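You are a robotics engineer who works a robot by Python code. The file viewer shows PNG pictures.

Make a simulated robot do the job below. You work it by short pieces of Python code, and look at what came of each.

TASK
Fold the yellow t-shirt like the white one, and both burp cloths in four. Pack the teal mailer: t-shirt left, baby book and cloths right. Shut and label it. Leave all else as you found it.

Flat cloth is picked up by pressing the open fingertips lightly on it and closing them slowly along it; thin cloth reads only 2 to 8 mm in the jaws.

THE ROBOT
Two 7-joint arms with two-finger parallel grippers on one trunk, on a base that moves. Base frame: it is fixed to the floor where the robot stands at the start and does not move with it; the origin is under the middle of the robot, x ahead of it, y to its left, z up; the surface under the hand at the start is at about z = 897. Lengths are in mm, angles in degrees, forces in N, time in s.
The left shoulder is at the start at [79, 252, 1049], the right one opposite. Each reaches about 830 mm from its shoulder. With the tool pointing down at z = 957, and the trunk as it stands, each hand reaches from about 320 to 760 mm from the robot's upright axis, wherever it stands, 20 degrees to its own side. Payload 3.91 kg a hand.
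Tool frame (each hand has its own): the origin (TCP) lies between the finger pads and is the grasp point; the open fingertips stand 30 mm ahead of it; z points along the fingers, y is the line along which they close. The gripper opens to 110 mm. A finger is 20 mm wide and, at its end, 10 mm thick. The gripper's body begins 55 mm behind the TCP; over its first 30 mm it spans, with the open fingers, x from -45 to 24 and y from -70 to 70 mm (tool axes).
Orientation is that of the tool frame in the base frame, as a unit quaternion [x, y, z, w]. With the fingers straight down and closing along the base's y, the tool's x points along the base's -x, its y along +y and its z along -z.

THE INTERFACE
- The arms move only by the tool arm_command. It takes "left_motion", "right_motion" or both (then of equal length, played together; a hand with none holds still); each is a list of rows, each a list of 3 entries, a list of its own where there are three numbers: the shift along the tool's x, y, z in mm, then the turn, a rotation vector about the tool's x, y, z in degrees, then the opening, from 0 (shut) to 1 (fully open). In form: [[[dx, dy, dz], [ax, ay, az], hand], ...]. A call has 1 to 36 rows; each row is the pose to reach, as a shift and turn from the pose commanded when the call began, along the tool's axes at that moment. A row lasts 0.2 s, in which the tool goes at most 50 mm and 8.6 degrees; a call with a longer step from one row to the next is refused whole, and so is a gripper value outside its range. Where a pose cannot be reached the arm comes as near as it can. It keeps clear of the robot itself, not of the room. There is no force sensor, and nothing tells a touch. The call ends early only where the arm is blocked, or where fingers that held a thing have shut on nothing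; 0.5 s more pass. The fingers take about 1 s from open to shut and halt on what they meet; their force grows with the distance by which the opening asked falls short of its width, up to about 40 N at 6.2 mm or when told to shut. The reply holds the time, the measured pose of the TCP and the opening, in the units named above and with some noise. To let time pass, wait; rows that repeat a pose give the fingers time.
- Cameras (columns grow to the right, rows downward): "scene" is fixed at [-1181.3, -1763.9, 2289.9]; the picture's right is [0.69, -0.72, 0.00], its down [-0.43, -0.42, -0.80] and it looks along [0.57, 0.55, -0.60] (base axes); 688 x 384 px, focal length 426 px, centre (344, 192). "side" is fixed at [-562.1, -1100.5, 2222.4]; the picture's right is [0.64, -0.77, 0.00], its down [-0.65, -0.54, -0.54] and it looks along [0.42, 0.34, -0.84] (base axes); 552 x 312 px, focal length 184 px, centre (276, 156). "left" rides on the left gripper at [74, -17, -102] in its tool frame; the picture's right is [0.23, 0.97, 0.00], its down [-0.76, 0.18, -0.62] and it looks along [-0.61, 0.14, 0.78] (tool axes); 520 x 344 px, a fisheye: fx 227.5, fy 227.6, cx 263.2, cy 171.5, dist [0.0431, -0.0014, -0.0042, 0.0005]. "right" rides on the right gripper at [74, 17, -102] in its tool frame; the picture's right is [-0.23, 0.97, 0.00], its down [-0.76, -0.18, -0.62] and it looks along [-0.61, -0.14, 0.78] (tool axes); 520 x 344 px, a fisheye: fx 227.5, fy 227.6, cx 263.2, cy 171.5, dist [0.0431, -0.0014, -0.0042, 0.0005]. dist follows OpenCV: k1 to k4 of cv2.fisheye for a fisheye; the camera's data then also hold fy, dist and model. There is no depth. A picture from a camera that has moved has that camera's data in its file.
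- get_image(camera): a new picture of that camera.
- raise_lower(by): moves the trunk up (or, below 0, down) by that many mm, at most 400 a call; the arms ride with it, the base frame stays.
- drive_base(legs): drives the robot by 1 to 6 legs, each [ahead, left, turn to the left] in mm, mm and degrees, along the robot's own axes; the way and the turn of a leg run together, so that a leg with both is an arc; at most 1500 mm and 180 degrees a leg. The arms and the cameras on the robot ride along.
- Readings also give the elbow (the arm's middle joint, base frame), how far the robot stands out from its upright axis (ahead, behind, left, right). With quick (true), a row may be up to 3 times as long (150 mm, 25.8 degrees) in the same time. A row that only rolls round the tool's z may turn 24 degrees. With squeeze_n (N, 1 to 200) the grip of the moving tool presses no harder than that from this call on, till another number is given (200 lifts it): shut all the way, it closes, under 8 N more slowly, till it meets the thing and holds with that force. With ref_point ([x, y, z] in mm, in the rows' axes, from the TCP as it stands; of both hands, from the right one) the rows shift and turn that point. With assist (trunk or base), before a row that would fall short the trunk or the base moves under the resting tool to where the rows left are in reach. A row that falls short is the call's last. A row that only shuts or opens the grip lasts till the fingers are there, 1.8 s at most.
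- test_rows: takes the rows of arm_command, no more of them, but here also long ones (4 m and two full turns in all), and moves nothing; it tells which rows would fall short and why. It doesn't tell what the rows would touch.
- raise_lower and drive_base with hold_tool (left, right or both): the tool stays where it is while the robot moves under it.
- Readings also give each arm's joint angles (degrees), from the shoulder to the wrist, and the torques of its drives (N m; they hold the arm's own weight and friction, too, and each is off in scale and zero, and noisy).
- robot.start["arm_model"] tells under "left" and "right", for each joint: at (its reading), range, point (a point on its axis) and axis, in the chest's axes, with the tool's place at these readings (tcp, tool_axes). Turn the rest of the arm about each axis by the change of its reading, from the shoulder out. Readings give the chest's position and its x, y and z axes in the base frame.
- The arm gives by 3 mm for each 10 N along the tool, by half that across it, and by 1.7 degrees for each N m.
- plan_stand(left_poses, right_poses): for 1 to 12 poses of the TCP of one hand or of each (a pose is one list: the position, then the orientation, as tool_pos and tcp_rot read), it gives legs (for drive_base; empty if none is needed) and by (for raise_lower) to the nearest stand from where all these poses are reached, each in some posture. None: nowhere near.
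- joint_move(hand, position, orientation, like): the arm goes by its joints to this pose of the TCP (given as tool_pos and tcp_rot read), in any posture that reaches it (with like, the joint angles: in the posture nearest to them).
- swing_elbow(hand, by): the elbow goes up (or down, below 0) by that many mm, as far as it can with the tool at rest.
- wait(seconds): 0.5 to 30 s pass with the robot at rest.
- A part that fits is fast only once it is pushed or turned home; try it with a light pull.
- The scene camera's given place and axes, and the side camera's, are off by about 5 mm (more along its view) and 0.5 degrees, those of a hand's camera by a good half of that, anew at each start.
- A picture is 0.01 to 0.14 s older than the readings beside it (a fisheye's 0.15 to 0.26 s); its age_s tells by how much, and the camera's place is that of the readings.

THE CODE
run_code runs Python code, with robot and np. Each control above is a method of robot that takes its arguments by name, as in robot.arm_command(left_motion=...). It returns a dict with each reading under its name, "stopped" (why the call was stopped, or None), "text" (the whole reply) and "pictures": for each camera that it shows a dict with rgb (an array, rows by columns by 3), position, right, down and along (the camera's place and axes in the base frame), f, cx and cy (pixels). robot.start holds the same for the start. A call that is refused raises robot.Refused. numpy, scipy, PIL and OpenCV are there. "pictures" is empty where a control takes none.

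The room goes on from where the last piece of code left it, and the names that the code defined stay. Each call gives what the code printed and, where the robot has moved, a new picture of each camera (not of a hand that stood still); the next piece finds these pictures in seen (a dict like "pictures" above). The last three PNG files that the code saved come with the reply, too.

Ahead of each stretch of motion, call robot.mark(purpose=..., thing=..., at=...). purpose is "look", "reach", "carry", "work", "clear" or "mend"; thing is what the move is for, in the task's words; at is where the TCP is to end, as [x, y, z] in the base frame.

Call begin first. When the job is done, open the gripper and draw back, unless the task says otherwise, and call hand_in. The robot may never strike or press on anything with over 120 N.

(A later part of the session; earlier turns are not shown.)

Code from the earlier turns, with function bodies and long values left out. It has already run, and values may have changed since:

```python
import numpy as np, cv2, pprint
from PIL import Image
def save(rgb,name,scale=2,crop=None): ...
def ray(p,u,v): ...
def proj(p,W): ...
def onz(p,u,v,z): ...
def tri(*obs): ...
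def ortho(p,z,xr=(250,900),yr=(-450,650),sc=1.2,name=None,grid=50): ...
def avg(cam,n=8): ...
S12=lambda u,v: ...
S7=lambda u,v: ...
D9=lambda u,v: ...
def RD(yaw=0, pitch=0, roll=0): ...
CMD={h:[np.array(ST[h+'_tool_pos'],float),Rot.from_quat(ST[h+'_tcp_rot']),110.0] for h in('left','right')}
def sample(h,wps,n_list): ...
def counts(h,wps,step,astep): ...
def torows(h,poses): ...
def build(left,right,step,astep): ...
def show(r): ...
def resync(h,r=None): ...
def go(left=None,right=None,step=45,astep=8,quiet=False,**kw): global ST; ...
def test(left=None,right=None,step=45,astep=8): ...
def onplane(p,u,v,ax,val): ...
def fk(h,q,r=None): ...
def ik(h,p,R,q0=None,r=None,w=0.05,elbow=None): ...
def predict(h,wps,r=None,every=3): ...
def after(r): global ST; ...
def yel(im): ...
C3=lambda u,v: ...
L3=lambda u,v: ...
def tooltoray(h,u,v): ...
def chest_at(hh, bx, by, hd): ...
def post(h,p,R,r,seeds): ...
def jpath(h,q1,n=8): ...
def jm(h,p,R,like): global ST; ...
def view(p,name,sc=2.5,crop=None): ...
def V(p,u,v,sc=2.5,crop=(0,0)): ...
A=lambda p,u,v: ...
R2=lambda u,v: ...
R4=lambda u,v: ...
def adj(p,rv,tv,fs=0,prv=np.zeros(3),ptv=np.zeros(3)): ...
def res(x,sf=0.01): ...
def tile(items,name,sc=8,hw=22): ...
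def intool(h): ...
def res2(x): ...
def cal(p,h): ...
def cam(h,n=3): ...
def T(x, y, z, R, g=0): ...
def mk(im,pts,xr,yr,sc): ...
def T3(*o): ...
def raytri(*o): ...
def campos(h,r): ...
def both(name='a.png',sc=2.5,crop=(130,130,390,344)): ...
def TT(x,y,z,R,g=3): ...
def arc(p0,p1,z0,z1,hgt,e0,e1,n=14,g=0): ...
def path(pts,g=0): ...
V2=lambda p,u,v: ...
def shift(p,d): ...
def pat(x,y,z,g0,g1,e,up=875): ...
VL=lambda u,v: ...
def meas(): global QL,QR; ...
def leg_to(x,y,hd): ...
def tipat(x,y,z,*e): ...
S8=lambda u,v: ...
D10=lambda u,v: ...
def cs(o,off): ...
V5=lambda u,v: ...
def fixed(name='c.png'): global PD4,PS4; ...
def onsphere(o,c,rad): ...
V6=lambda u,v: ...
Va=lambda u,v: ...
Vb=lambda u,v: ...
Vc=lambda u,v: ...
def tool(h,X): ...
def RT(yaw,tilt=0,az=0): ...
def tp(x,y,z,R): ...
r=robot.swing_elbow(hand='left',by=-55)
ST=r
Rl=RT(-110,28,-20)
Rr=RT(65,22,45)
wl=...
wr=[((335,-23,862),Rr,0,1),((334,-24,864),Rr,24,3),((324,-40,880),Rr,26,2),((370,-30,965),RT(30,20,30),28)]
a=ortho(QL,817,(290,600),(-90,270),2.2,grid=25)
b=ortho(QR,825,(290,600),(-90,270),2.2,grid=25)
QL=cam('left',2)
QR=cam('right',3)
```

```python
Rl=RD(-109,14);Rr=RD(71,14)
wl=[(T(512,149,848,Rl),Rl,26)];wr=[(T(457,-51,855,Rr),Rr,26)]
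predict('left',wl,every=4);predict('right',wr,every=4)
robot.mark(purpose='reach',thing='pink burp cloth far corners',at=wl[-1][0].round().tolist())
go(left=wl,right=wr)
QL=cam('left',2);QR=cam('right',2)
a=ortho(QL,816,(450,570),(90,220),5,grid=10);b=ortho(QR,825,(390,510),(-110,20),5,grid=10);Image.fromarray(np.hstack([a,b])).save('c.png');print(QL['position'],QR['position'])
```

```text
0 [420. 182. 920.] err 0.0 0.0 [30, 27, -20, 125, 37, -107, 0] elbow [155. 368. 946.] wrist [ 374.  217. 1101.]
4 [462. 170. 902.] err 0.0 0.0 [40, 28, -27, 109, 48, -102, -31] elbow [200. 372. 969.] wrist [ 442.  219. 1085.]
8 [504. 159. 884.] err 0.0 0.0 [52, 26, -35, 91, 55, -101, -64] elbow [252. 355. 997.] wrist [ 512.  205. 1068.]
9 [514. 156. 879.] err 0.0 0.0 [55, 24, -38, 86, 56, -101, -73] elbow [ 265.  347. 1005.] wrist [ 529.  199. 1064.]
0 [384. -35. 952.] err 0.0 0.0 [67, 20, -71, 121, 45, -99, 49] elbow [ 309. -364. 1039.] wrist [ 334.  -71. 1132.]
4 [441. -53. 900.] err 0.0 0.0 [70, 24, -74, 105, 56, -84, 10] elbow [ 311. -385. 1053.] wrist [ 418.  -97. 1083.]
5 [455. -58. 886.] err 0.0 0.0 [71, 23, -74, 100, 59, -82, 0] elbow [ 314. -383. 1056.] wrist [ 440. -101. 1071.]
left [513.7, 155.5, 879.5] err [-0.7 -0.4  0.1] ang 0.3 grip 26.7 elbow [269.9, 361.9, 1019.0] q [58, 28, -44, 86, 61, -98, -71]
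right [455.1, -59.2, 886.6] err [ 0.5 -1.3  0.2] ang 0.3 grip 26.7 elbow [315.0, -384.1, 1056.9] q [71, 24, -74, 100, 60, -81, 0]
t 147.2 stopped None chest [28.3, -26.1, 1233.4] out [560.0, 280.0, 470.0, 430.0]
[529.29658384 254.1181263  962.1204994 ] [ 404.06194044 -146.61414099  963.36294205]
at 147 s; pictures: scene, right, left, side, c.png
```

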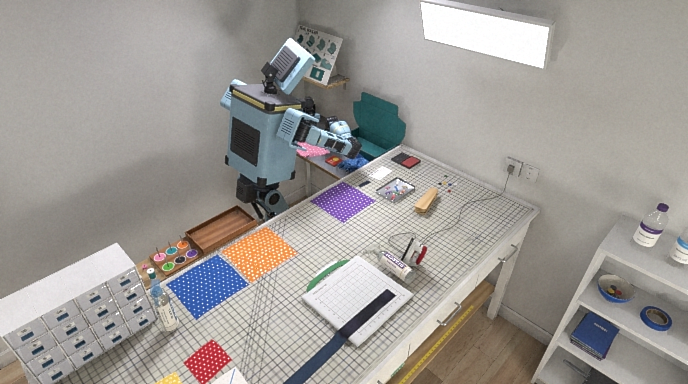

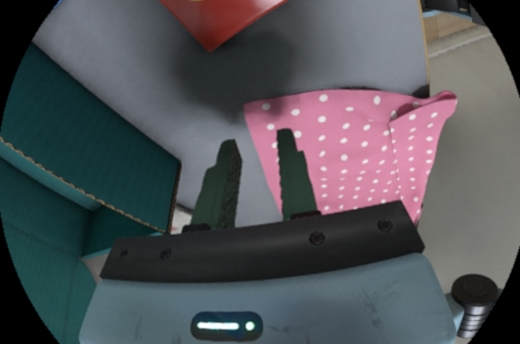

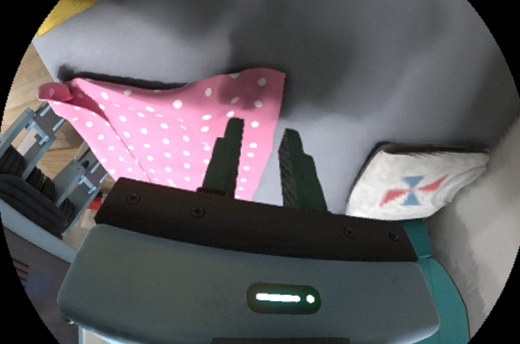

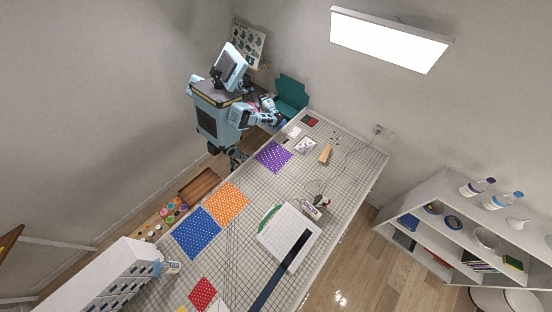

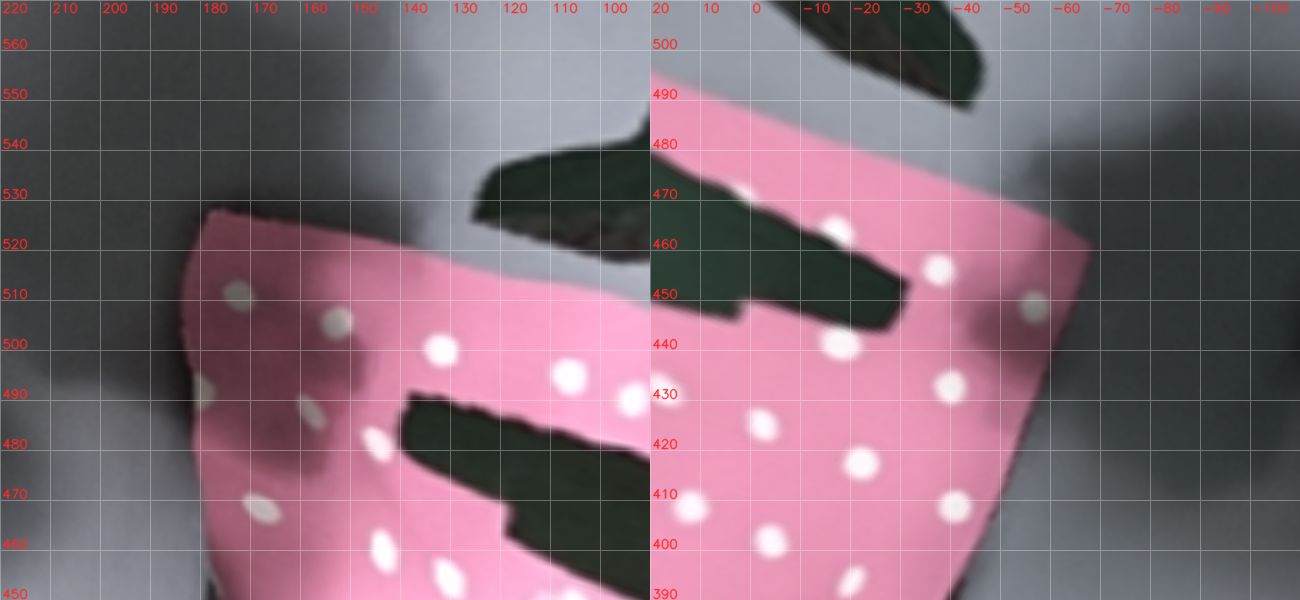

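```python
Rl=RD(-103,14);Rr=RD(71,14)
wl=[(T(514,165,826,Rl),Rl,26,2),(T(514,165,814,Rl),Rl,26,2)];wr=[(T(456,-48,832,Rr),Rr,26,2),(T(456,-48,821.5,Rr),Rr,26,2)]
robot.mark(purpose='reach',thing='pink burp cloth far corners',at=wl[-1][0].round().tolist())
go(left=wl,right=wr)
both('b.png')
def errz(h): return ST[h+'_tool_pos'][2]-CMD[h][0][2]
if 1.5<errz('left')<7 and 1.5<errz('right')<7:
    robot.mark(purpose='work',thing='pink burp cloth: pinch far corners',at=wl[-1][0].round().tolist())
    go(left=[(None,None,0,7)],right=[(None,None,0,7)]); both()
```

```text
left [515.5, 171.3, 849.7] err [-0.1 -0.8  4.3] ang 0.4 grip 25.8 elbow [258.9, 366.0, 1009.7] q [55, 28, -43, 83, 58, -94, -69]
right [453.7, -55.5, 857.1] err [ 0.1 -0.6  4.2] ang 0.4 grip 26.6 elbow [310.0, -380.0, 1047.8] q [69, 23, -77, 97, 58, -78, -1]
t 148.5 stopped None chest [27.2, -26.3, 1233.1] out [560.0, 280.0, 470.0, 420.0]
STOPPED: stopped in row 6 (right hand): the held thing left the tool; the commanded pose is now the measured one
t: 156.2
left_tool_pos: [516.3, 171.6, 850.3]
left_tcp_rot: [0.777, 0.617, -0.094, 0.077]
left_grip_width: 3.4
left_joint angles: [54.7, 28.5, -42.7, 84.1, 58.4, -93.5, -68.4]
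left_joint torques: [15.55, 2.41, 5.37, 4.59, 0.21, 0.25, -0.14]
left_elbow: [258.0, 367.1, 1009.0]
right_tool_pos: [455.5, -54.5, 858.6]
right_tcp_rot: [-0.578, 0.807, 0.07, 0.1]
right_grip_width: 4.1
right_joint angles: [69.4, 22.5, -76.7, 97.1, 57.6, -78.1, -1.1]
right_joint torques: [15.03, -0.67, 7.44, 3.49, 0.11, 0.41, -0.05]
right_elbow: [311.0, -378.0, 1048.1]
left joints allow a turn about the tool's z of: [110.0, -280.0]
right joints allow a turn about the tool's z of: [210.0, -180.0]
trunk travel left (down, up): [-481.0, 33.0]
robot x, y, heading: [17.5, -26.9, -0.2]
stands out: [560.0, 280.0, 470.0, 420.0]
chest position: [28.6, -26.0, 1232.6]
chest axes: [[0.966, 0.0005, -0.2586], [-0.0005, 1.0, 0.0], [0.2586, 0.0001, 0.966]]
stopped in row 6 (right hand): the held thing left the tool; the commanded pose is now the measured one
left [516.3, 171.6, 850.3] err [ 0.7 -0.5  4.9] ang 0.2 grip 3.4 elbow [258.0, 367.1, 1009.0] q [55, 28, -43, 84, 58, -94, -68]
right [455.5, -54.5, 858.6] err [1.9 0.4 5.7] ang 0.3 grip 4.1 elbow [311.0, -378.0, 1048.1] q [69, 22, -77, 97, 58, -78, -1]
t 156.2 stopped stopped in row 6 (right hand): the held thing left the tool; the commanded pose is now the measured one chest [28.6, -26.0, 1232.6] out [560.0, 280.0, 470.0, 420.0]
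at 156 s; pictures: scene, right, left, side, b.png, a.png
```

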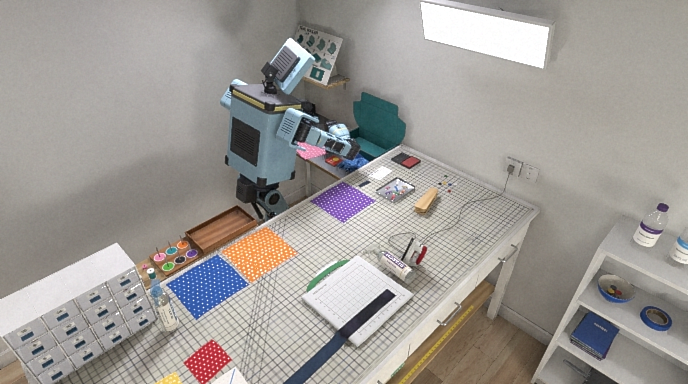

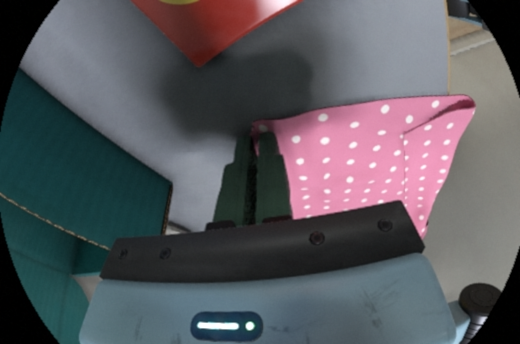

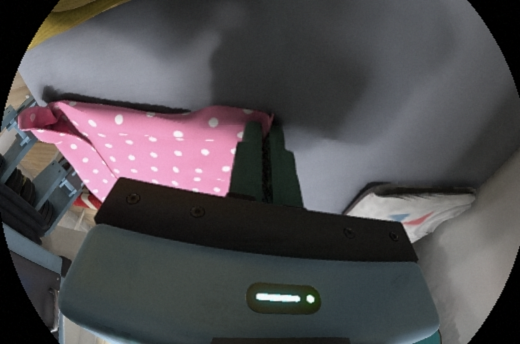

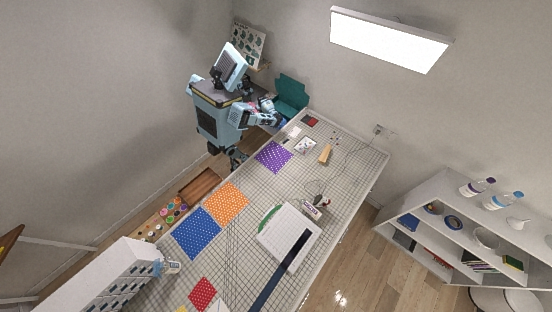

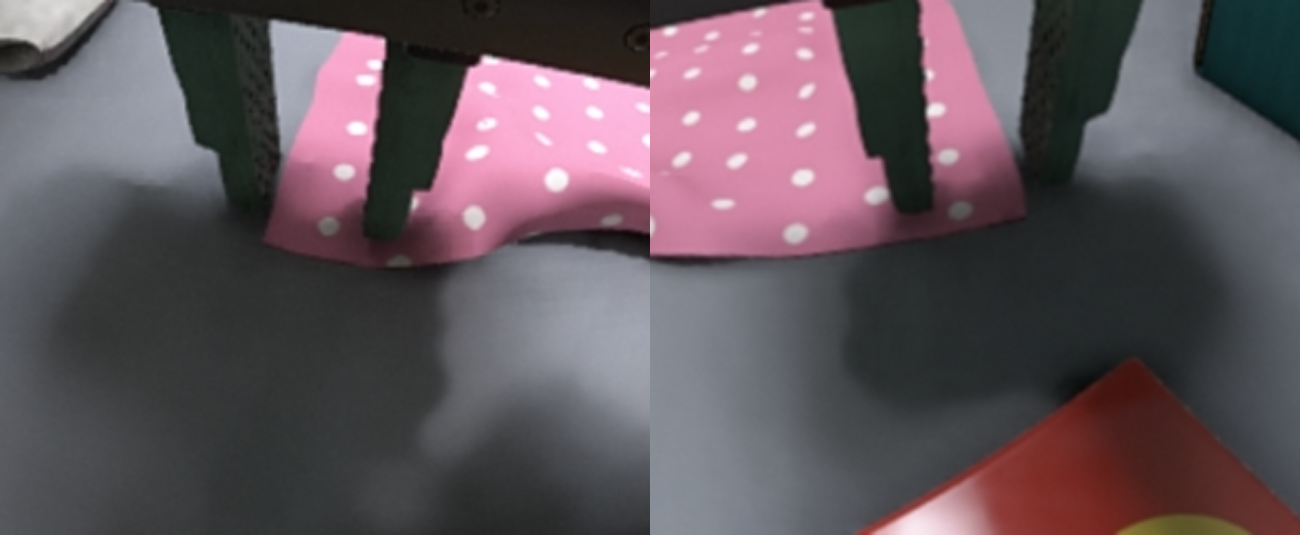

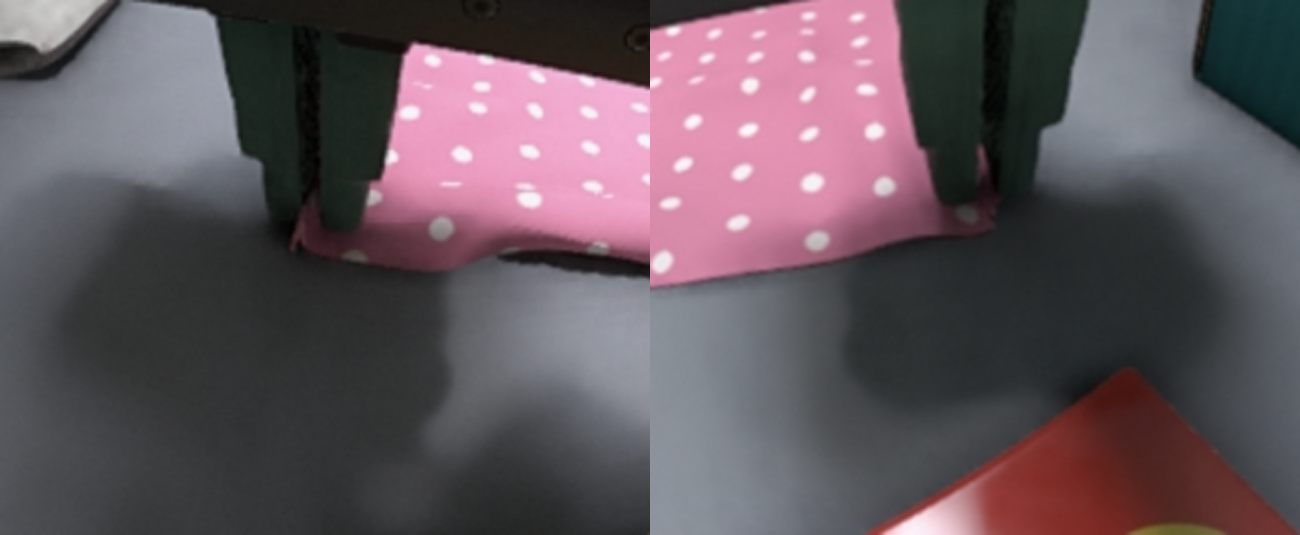

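```python
go(left=[(CMD['left'][0]-[0,0,2],Rl,0,1),(None,None,0,2)] if CMD['left'].__setitem__(2,0) is None else None,right=[(CMD['right'][0]-[0,0,2],Rr,0,1),(None,None,0,2)] if CMD['right'].__setitem__(2,0) is None else None)
both()
```

```text
left [516.4, 171.2, 849.8] err [ 0.1 -0.4  1.5] ang 0.3 grip 2.2 elbow [258.0, 366.9, 1010.0] q [55, 28, -43, 84, 58, -93, -68]
right [455.5, -54.8, 858.1] err [ 0.  -0.3  1.5] ang 0.5 grip 0.0 elbow [310.0, -379.1, 1048.2] q [69, 23, -77, 97, 57, -78, -1]
t 157.0 stopped None chest [27.8, -25.9, 1233.4] out [560.0, 280.0, 470.0, 420.0]
at 157 s; pictures: scene, right, side, a.png
```

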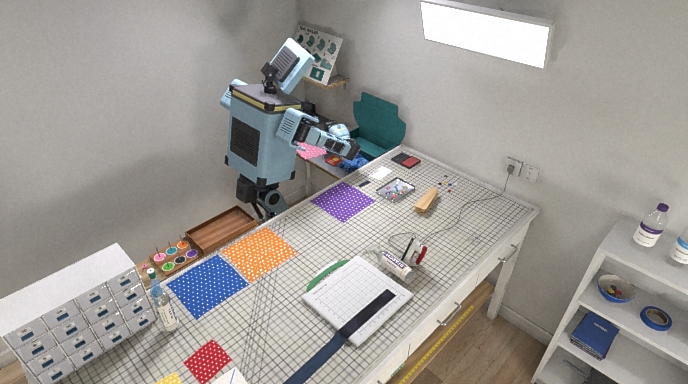

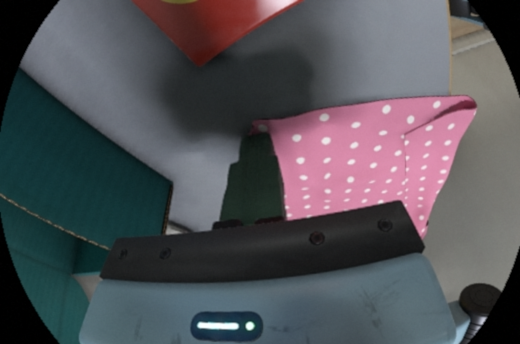

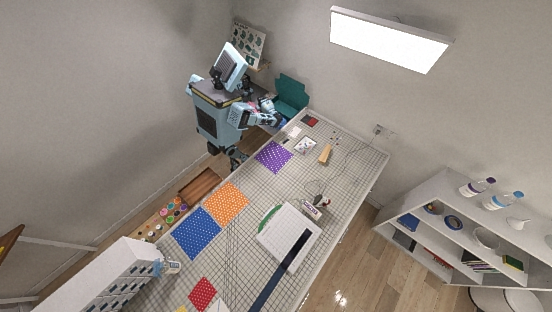

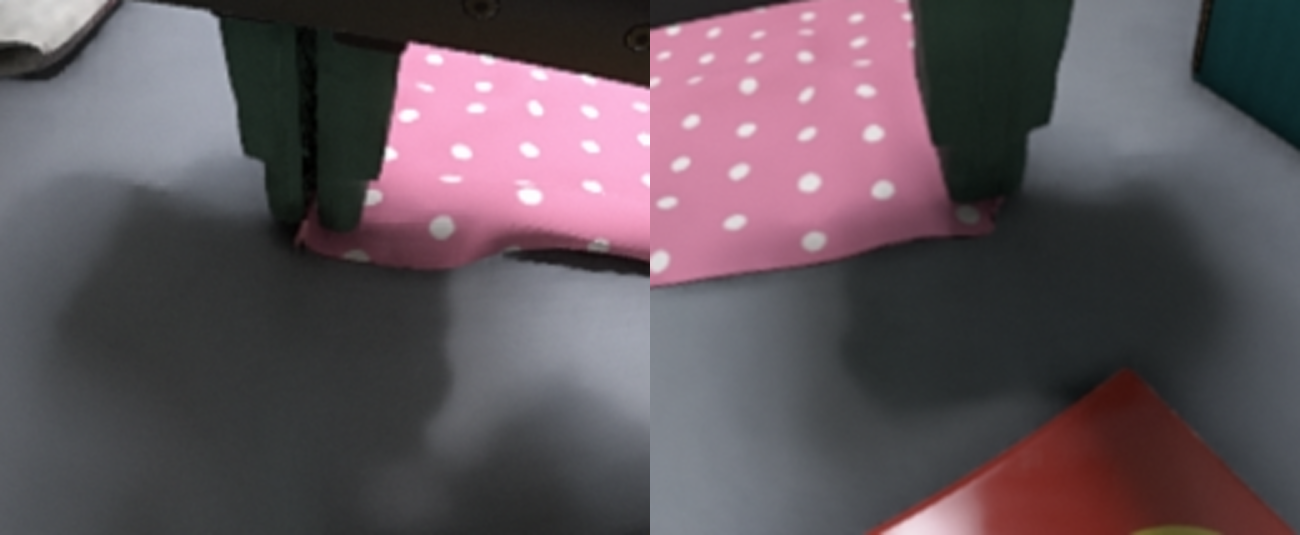

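```python
robot.mark(purpose='work',thing='pink burp cloth: check the right pinch',at=(CMD['right'][0]+[0,0,22]).round().tolist())
go(right=[(CMD['right'][0]+[0,0,22],Rr,0,2)])
QR=cam('right',2);view(QR,'a.png',4,(170,150,370,300))
ortho(QR,825,(390,510),(-110,20),5,grid=10,name='c.png');
```

```text
left [516.4, 171.2, 849.8] err [ 0.1 -0.4  1.5] ang 0.3 grip 2.2 elbow [257.9, 367.0, 1009.1] q [55, 28, -43, 84, 58, -93, -68]
right [455.4, -54.9, 878.4] err [-0.1 -0.4 -0.2] ang 0.3 grip 0.0 elbow [314.9, -380.0, 1055.0] q [71, 23, -76, 99, 59, -80, 0]
t 158.0 stopped None chest [28.0, -25.9, 1233.3] out [560.0, 280.0, 470.0, 420.0]
at 158 s; pictures: scene, right, side, a.png, c.png
```

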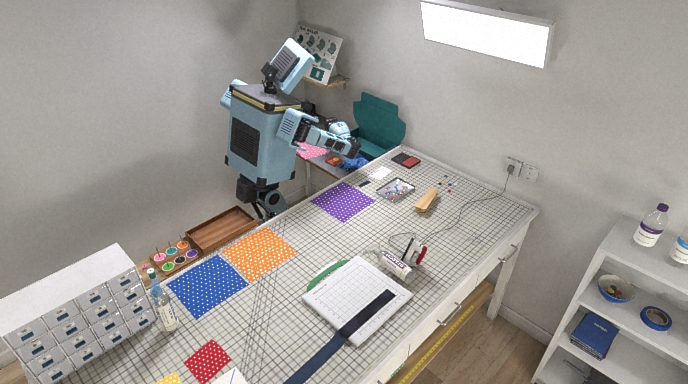

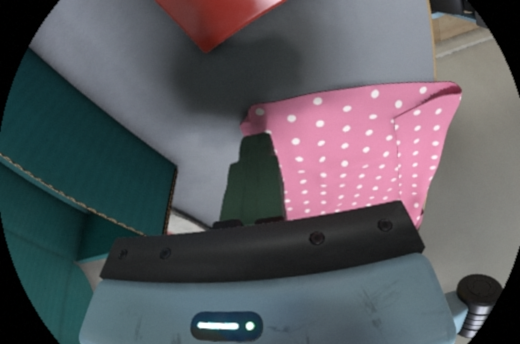

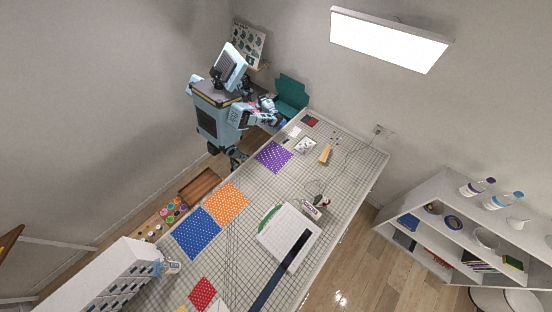

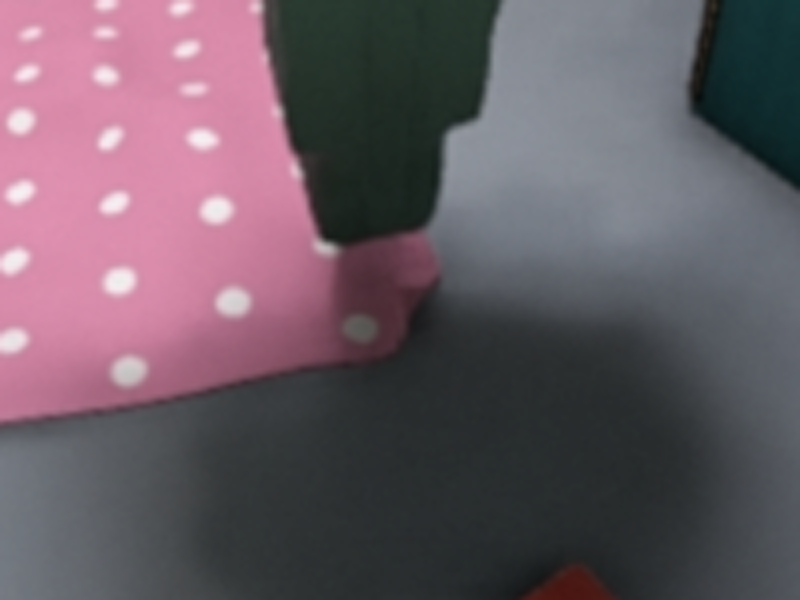

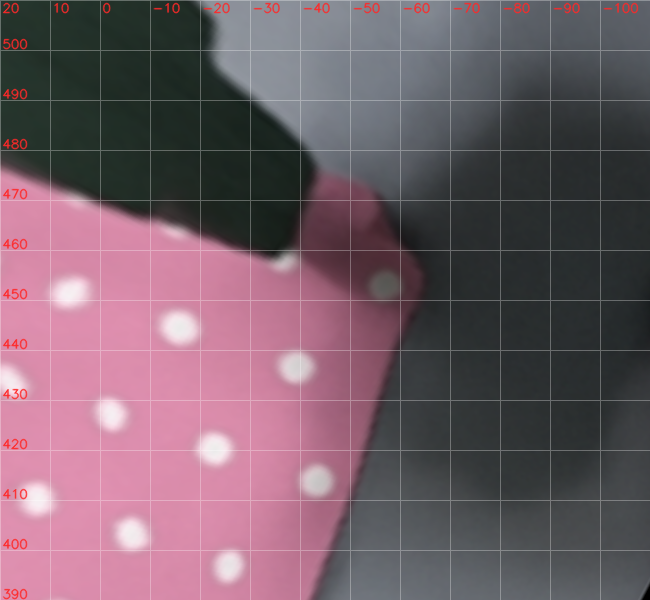

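```python
robot.mark(purpose='mend',thing='pink burp cloth far right corner',at=T(450,-41,821,Rr).round().tolist())
go(right=[(T(450,-41,845,Rr),Rr,33,3),(T(450,-41,831,Rr),Rr,33,2),(T(450,-41,821,Rr),Rr,33,2)])
view(cam('right',1),'b.png',3,(170,150,370,300))
go(right=[(None,None,0,8)])
view(cam('right',1),'a.png',3,(170,150,370,300))
```

```text
left [516.2, 171.1, 849.9] err [-0.1 -0.5  1.6] ang 0.4 grip 2.2 elbow [258.1, 366.9, 1010.0] q [55, 28, -43, 84, 58, -93, -68]
right [447.0, -48.4, 857.7] err [-0.6 -0.5  5.3] ang 0.3 grip 33.3 elbow [309.0, -376.2, 1044.1] q [68, 22, -77, 98, 56, -78, 0]
t 159.6 stopped None chest [27.1, -26.3, 1233.3] out [560.0, 280.0, 470.0, 420.0]
left [516.3, 171.2, 849.9] err [ 0.  -0.4  1.6] ang 0.4 grip 2.2 elbow [258.1, 367.3, 1008.9] q [55, 28, -43, 84, 58, -93, -68]
right [446.9, -47.8, 857.6] err [-0.7  0.1  5.2] ang 0.5 grip 2.4 elbow [308.8, -374.9, 1044.2] q [68, 22, -77, 98, 56, -78, 0]
t 163.0 stopped None chest [27.4, -26.1, 1233.0] out [560.0, 280.0, 470.0, 420.0]
at 163 s; pictures: scene, right, side, b.png, a.png
```

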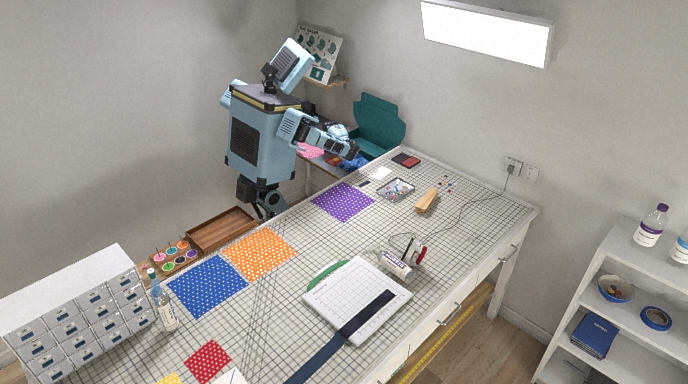

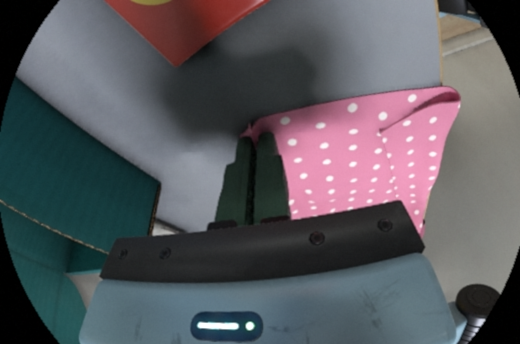

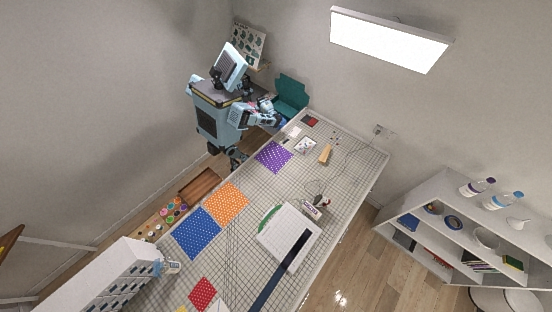

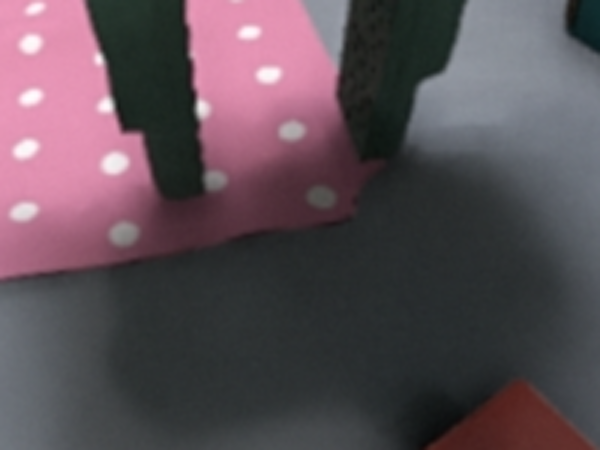

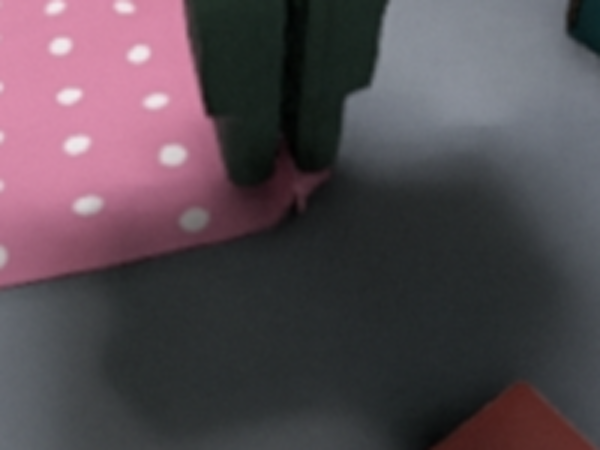

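```python
wl=[(*tp(515,175,870,RT(-102,20,-70)),0),(*tp(510,205,980,RT(-96,40,-30)),0),(*tp(500,228,1080,RT(-90,56,-15)),0)]
wr=[(*tp(458,-36,878,RT(73,18,60)),0),(*tp(485,-11,988,RT(82,34,45)),0),(*tp(505,10,1088,RT(90,48,35)),0)]
robot.mark(purpose='work',thing='pink burp cloth: hang straight',at=wl[-1][0].round().tolist())
r=robot.swing_elbow(hand='left',by=-45);ST=r;show(r)
predict('left',wl,every=3);predict('right',wr,every=4);test(left=wl,right=wr)
```

```text
left [516.6, 170.9, 850.0] err [ 0.3 -0.7  1.7] ang 0.3 grip 2.2 elbow [238.9, 306.2, 966.0] q [46, 16, -22, 84, 40, -105, -79]
right [446.9, -47.8, 857.6] err [-0.7  0.1  5.2] ang 0.5 grip 2.4 elbow [309.1, -374.9, 1042.8] q [68, 22, -77, 98, 56, -78, 0]
t 164.1 stopped None chest [27.5, -26.3, 1232.6] out [560.0, 280.0, 400.0, 420.0]
0 [514. 178. 873.] err 0.0 0.0 [44, 18, -19, 91, 41, -105, -78] elbow [227. 317. 961.] wrist [ 508.  231. 1056.]
3 [502. 200. 951.] err 0.0 0.0 [37, 21, -10, 112, 41, -101, -73] elbow [190. 341. 949.] wrist [ 437.  263. 1117.]
6 [ 488.  221. 1034.] err 0.0 0.0 [32, 22, -2, 130, 36, -96, -69] elbow [168. 351. 942.] wrist [ 365.  276. 1168.]
8 [ 476.  234. 1097.] err 0.0 0.0 [33, 22, 1, 139, 31, -96, -65] elbow [173. 353. 946.] wrist [ 324.  275. 1203.]
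0 [451. -46. 879.] err 0.0 0.0 [70, 23, -76, 101, 56, -79, 1] elbow [ 312. -379. 1051.] wrist [ 428.  -93. 1062.]
4 [ 473.  -23. 1013.] err 0.0 0.0 [78, 25, -71, 114, 50, -79, 0] elbow [ 333. -390. 1096.] wrist [ 398.  -98. 1170.]
7 [ 487.   -3. 1108.] err 0.0 0.0 [87, 22, -70, 119, 42, -81, -1] elbow [ 354. -376. 1138.] wrist [ 371.  -84. 1235.]
9 rows: every row is in reach
at 164 s; pictures: scene, side
```

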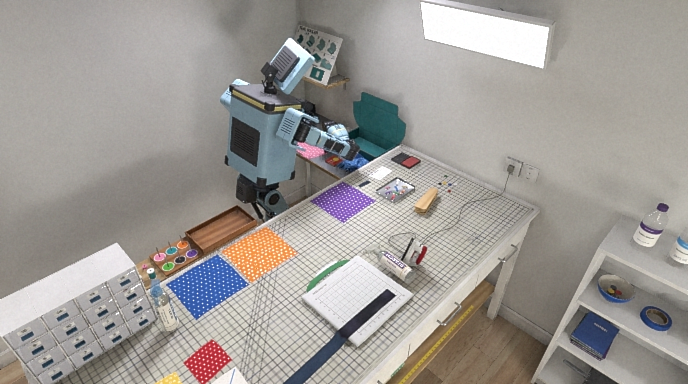

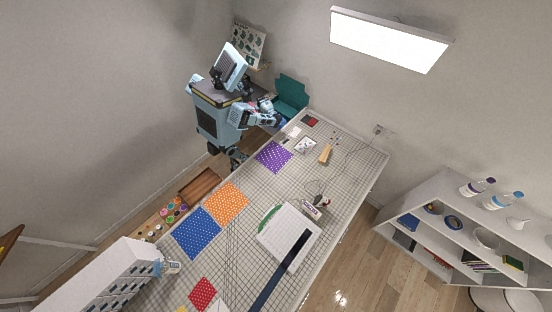

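```python
go(left=wl,right=wr,step=32,astep=6)
QL=cam('left',1);QR=cam('right',1);view(QL,'a.png',2.2);view(QR,'b.png',2.2);fixed()
```

```text
left [475.2, 234.1, 1096.2] err [-0.8 -0.3 -0.6] ang 0.3 grip 2.2 elbow [172.0, 356.9, 946.1] q [33, 23, 0, 139, 30, -96, -65]
right [487.1, -3.5, 1107.4] err [ 0.4 -0.7 -0.7] ang 0.2 grip 2.2 elbow [355.0, -379.1, 1140.1] q [87, 22, -70, 119, 42, -80, -1]
t 166.8 stopped None chest [28.7, -25.9, 1232.6] out [500.0, 280.0, 450.0, 420.0]
at 168 s; pictures: scene, right, left, side, a.png, b.png, c.png
```

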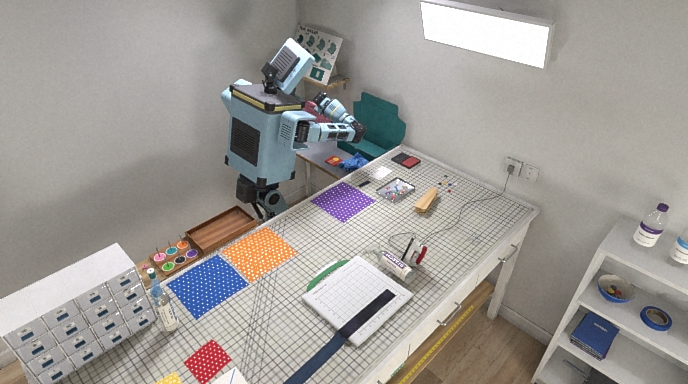

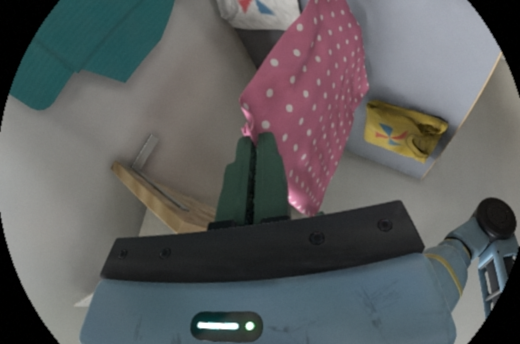

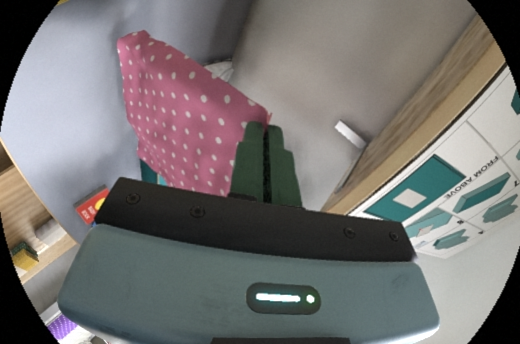

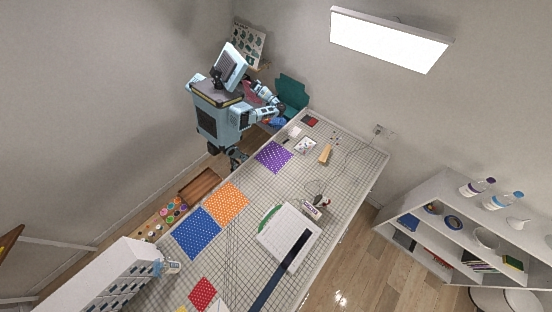

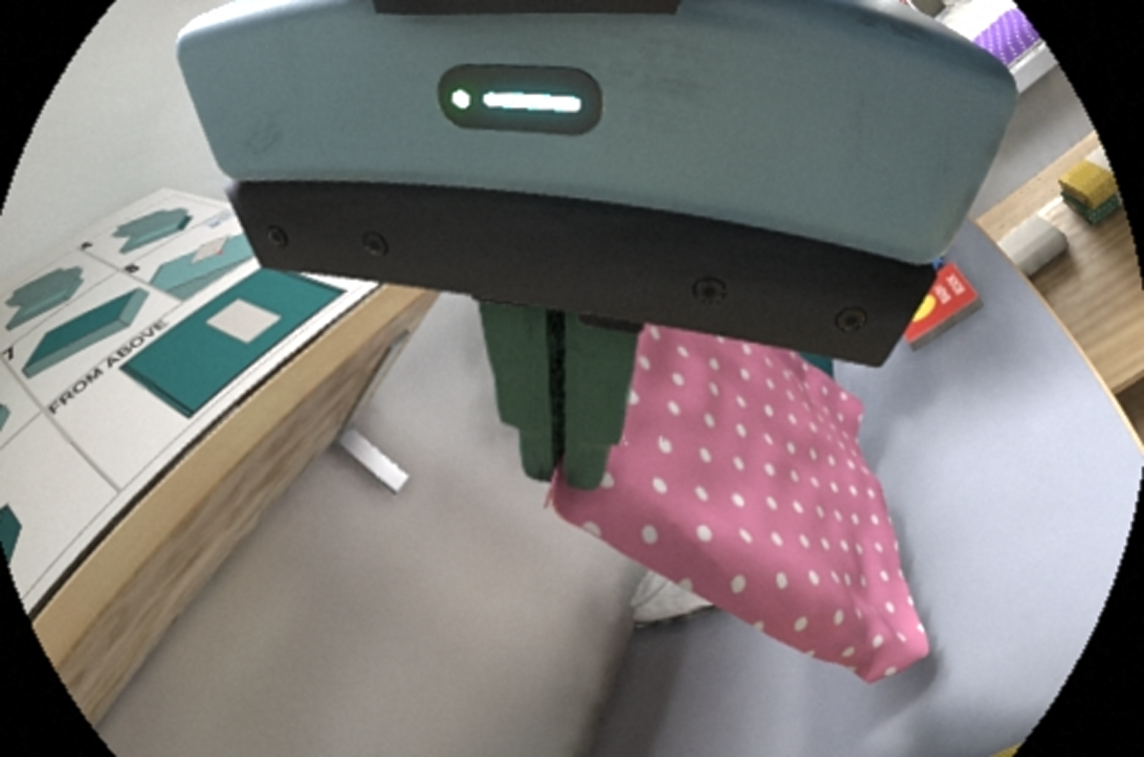

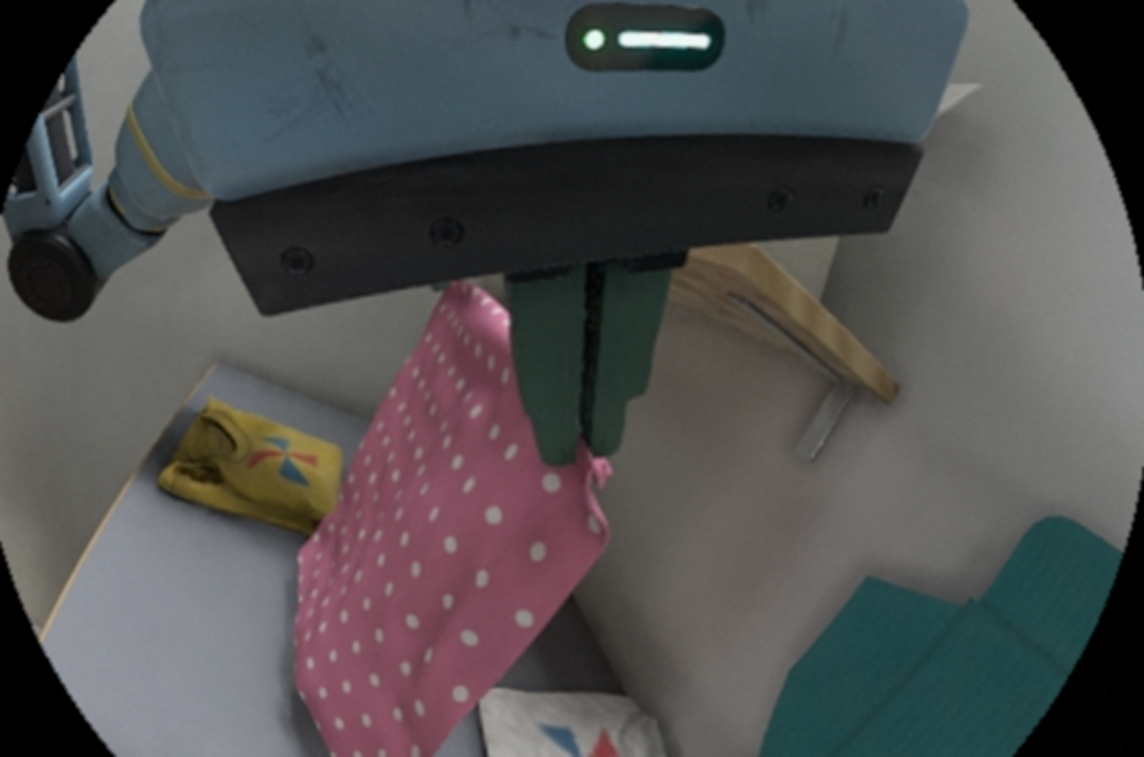

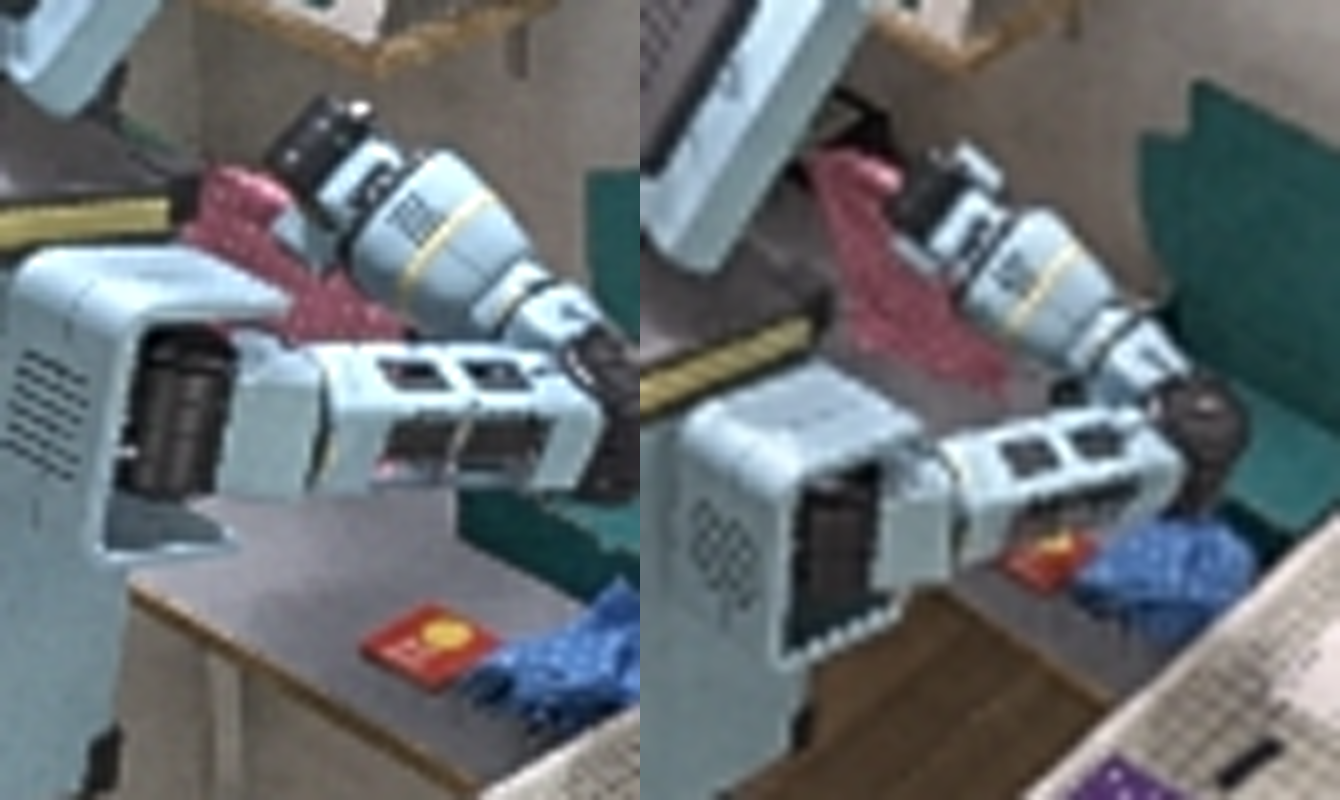

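```python
def two(pts,yl=228,yr=10,dz=8,dx=5,al=-15,ar=35):
    wl=[(*tp(x,yl,z,RT(-90,t,al)),0) for x,z,t in pts]; wr=[(*tp(x+dx,yr,z+dz,RT(90,min(t,48),ar)),0) for x,z,t in pts]
    return wl,wr
wl,wr=two([(466,1062,50),(474,1035,48),(520,990,46),(565,945,44),(590,915,42)])
predict('left',wl,every=2);test(left=wl,right=wr)
robot.mark(purpose='work',thing='pink burp cloth: first fold',at=wl[-1][0].round().tolist())
go(left=wl,right=wr,step=25,astep=6)
QL=cam('left',1);QR=cam('right',1);view(QL,'a.png',2);view(QR,'b.png',2)
a=ortho(QL,816,(400,640),(-40,280),2.2,grid=20);b=ortho(QR,825,(400,640),(-40,280),2.2,grid=20);Image.fromarray(np.hstack([a,b])).save('c.png')
```

```text
0 [ 444.  234. 1081.] err 0.5 0.1 [31, 24, 1, 143, 33, -103, -62] elbow [162. 363. 945.] wrist [ 304.  272. 1203.]
2 [ 476.  234. 1033.] err 0.0 0.0 [29, 23, -3, 134, 29, -95, -66] elbow [149. 358. 937.] wrist [ 342.  270. 1162.]
4 [522. 233. 989.] err 0.0 0.0 [31, 22, -6, 122, 26, -87, -69] elbow [159. 348. 937.] wrist [ 392.  268. 1123.]
6 [571. 233. 937.] err 0.0 0.0 [34, 20, -10, 107, 24, -80, -73] elbow [180. 334. 940.] wrist [ 448.  266. 1078.]
7 rows: every row is in reach
left [570.7, 232.3, 936.5] err [ 0.1 -0.9 -0.8] ang 0.3 grip 2.2 elbow [179.1, 336.0, 940.9] q [34, 20, -10, 107, 24, -79, -73]
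right [578.4, -2.3, 944.2] err [-0.2 -0.8 -1.1] ang 0.2 grip 2.2 elbow [340.1, -352.8, 1084.1] q [78, 18, -78, 91, 38, -59, -14]
t 173.6 stopped None chest [28.5, -26.1, 1233.3] out [580.0, 280.0, 430.0, 400.0]
at 174 s; pictures: scene, right, left, side, a.png, b.png, c.png
```

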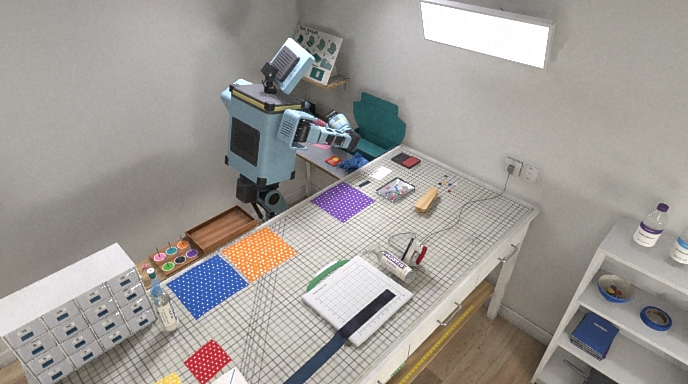

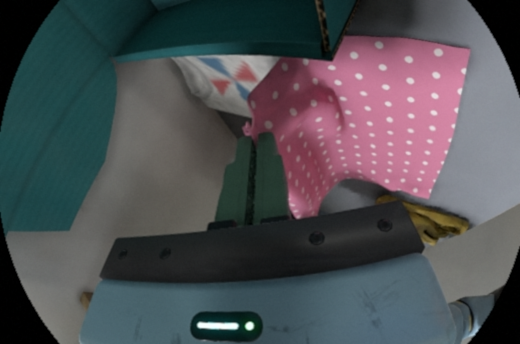

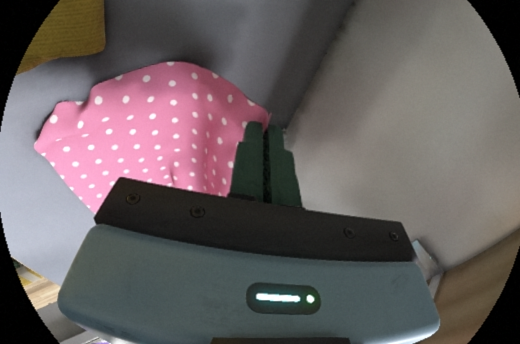

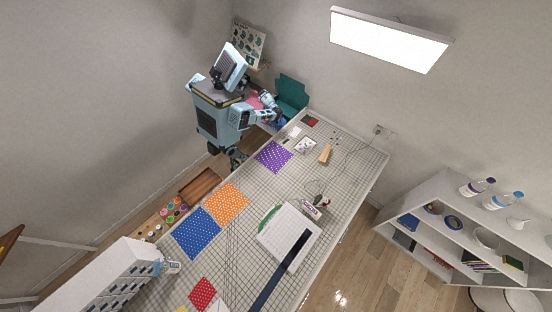

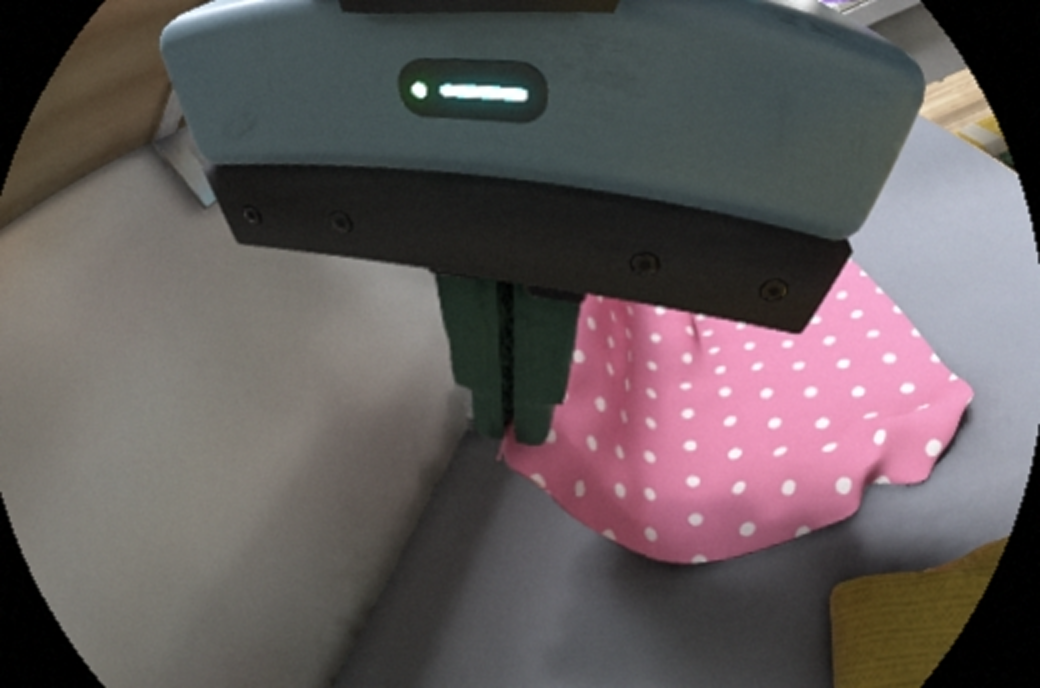

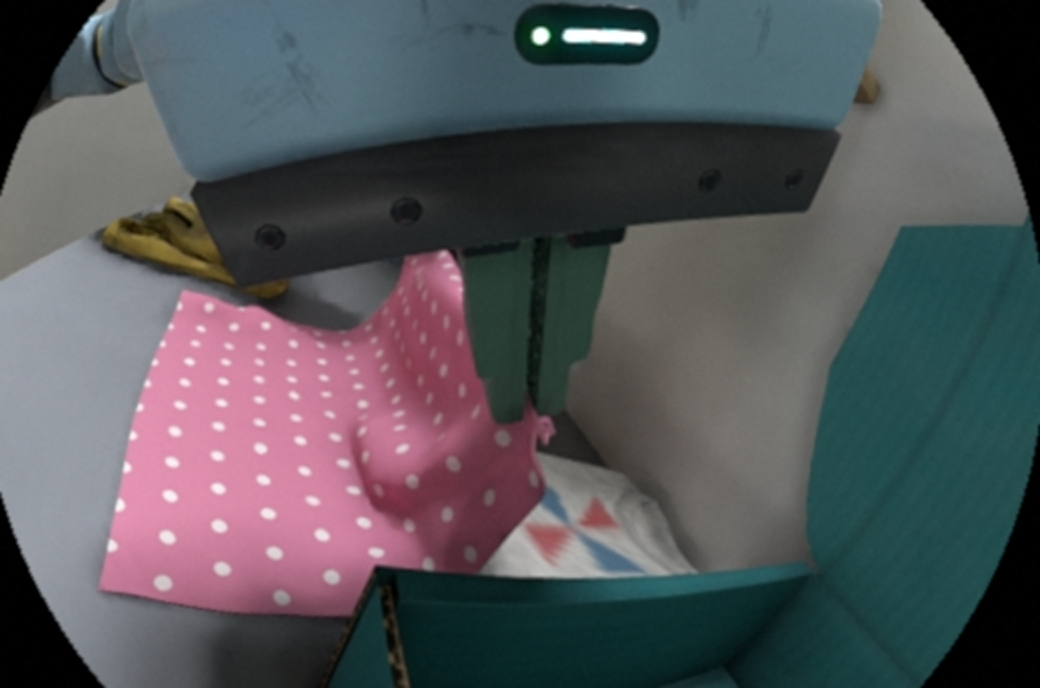

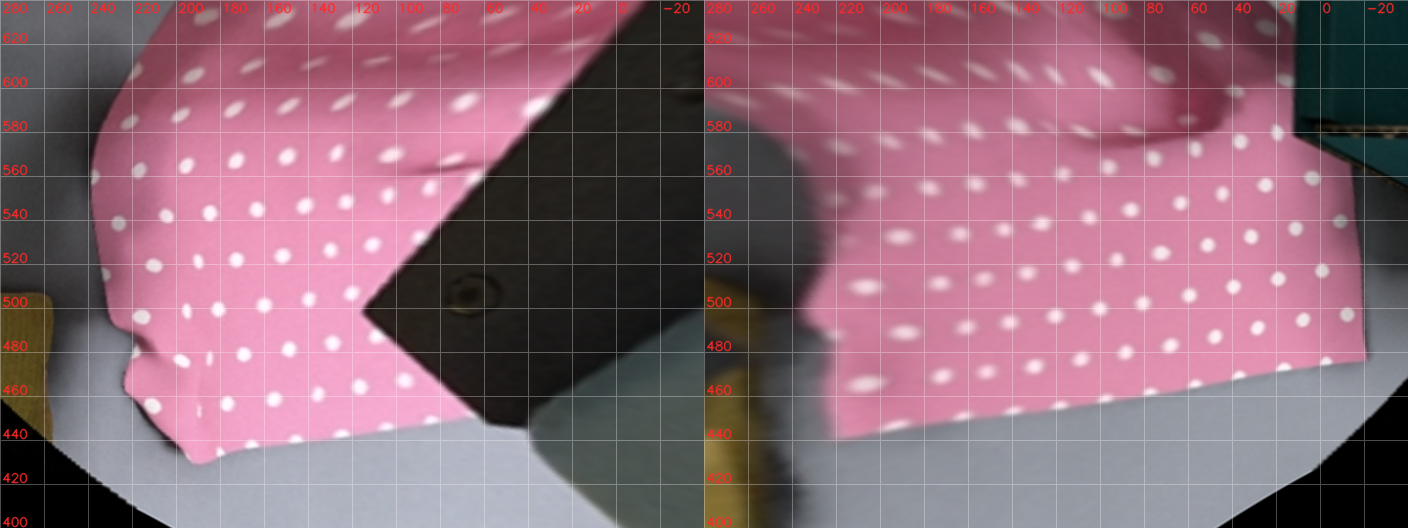

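```python
import inspect
PL=cam('left',3);PR=cam('right',3)
view(PL,'a.png',2);view(PR,'b.png',2);fixed('c.png')
```

```text
at 174 s; pictures: a.png, b.png, c.png
```

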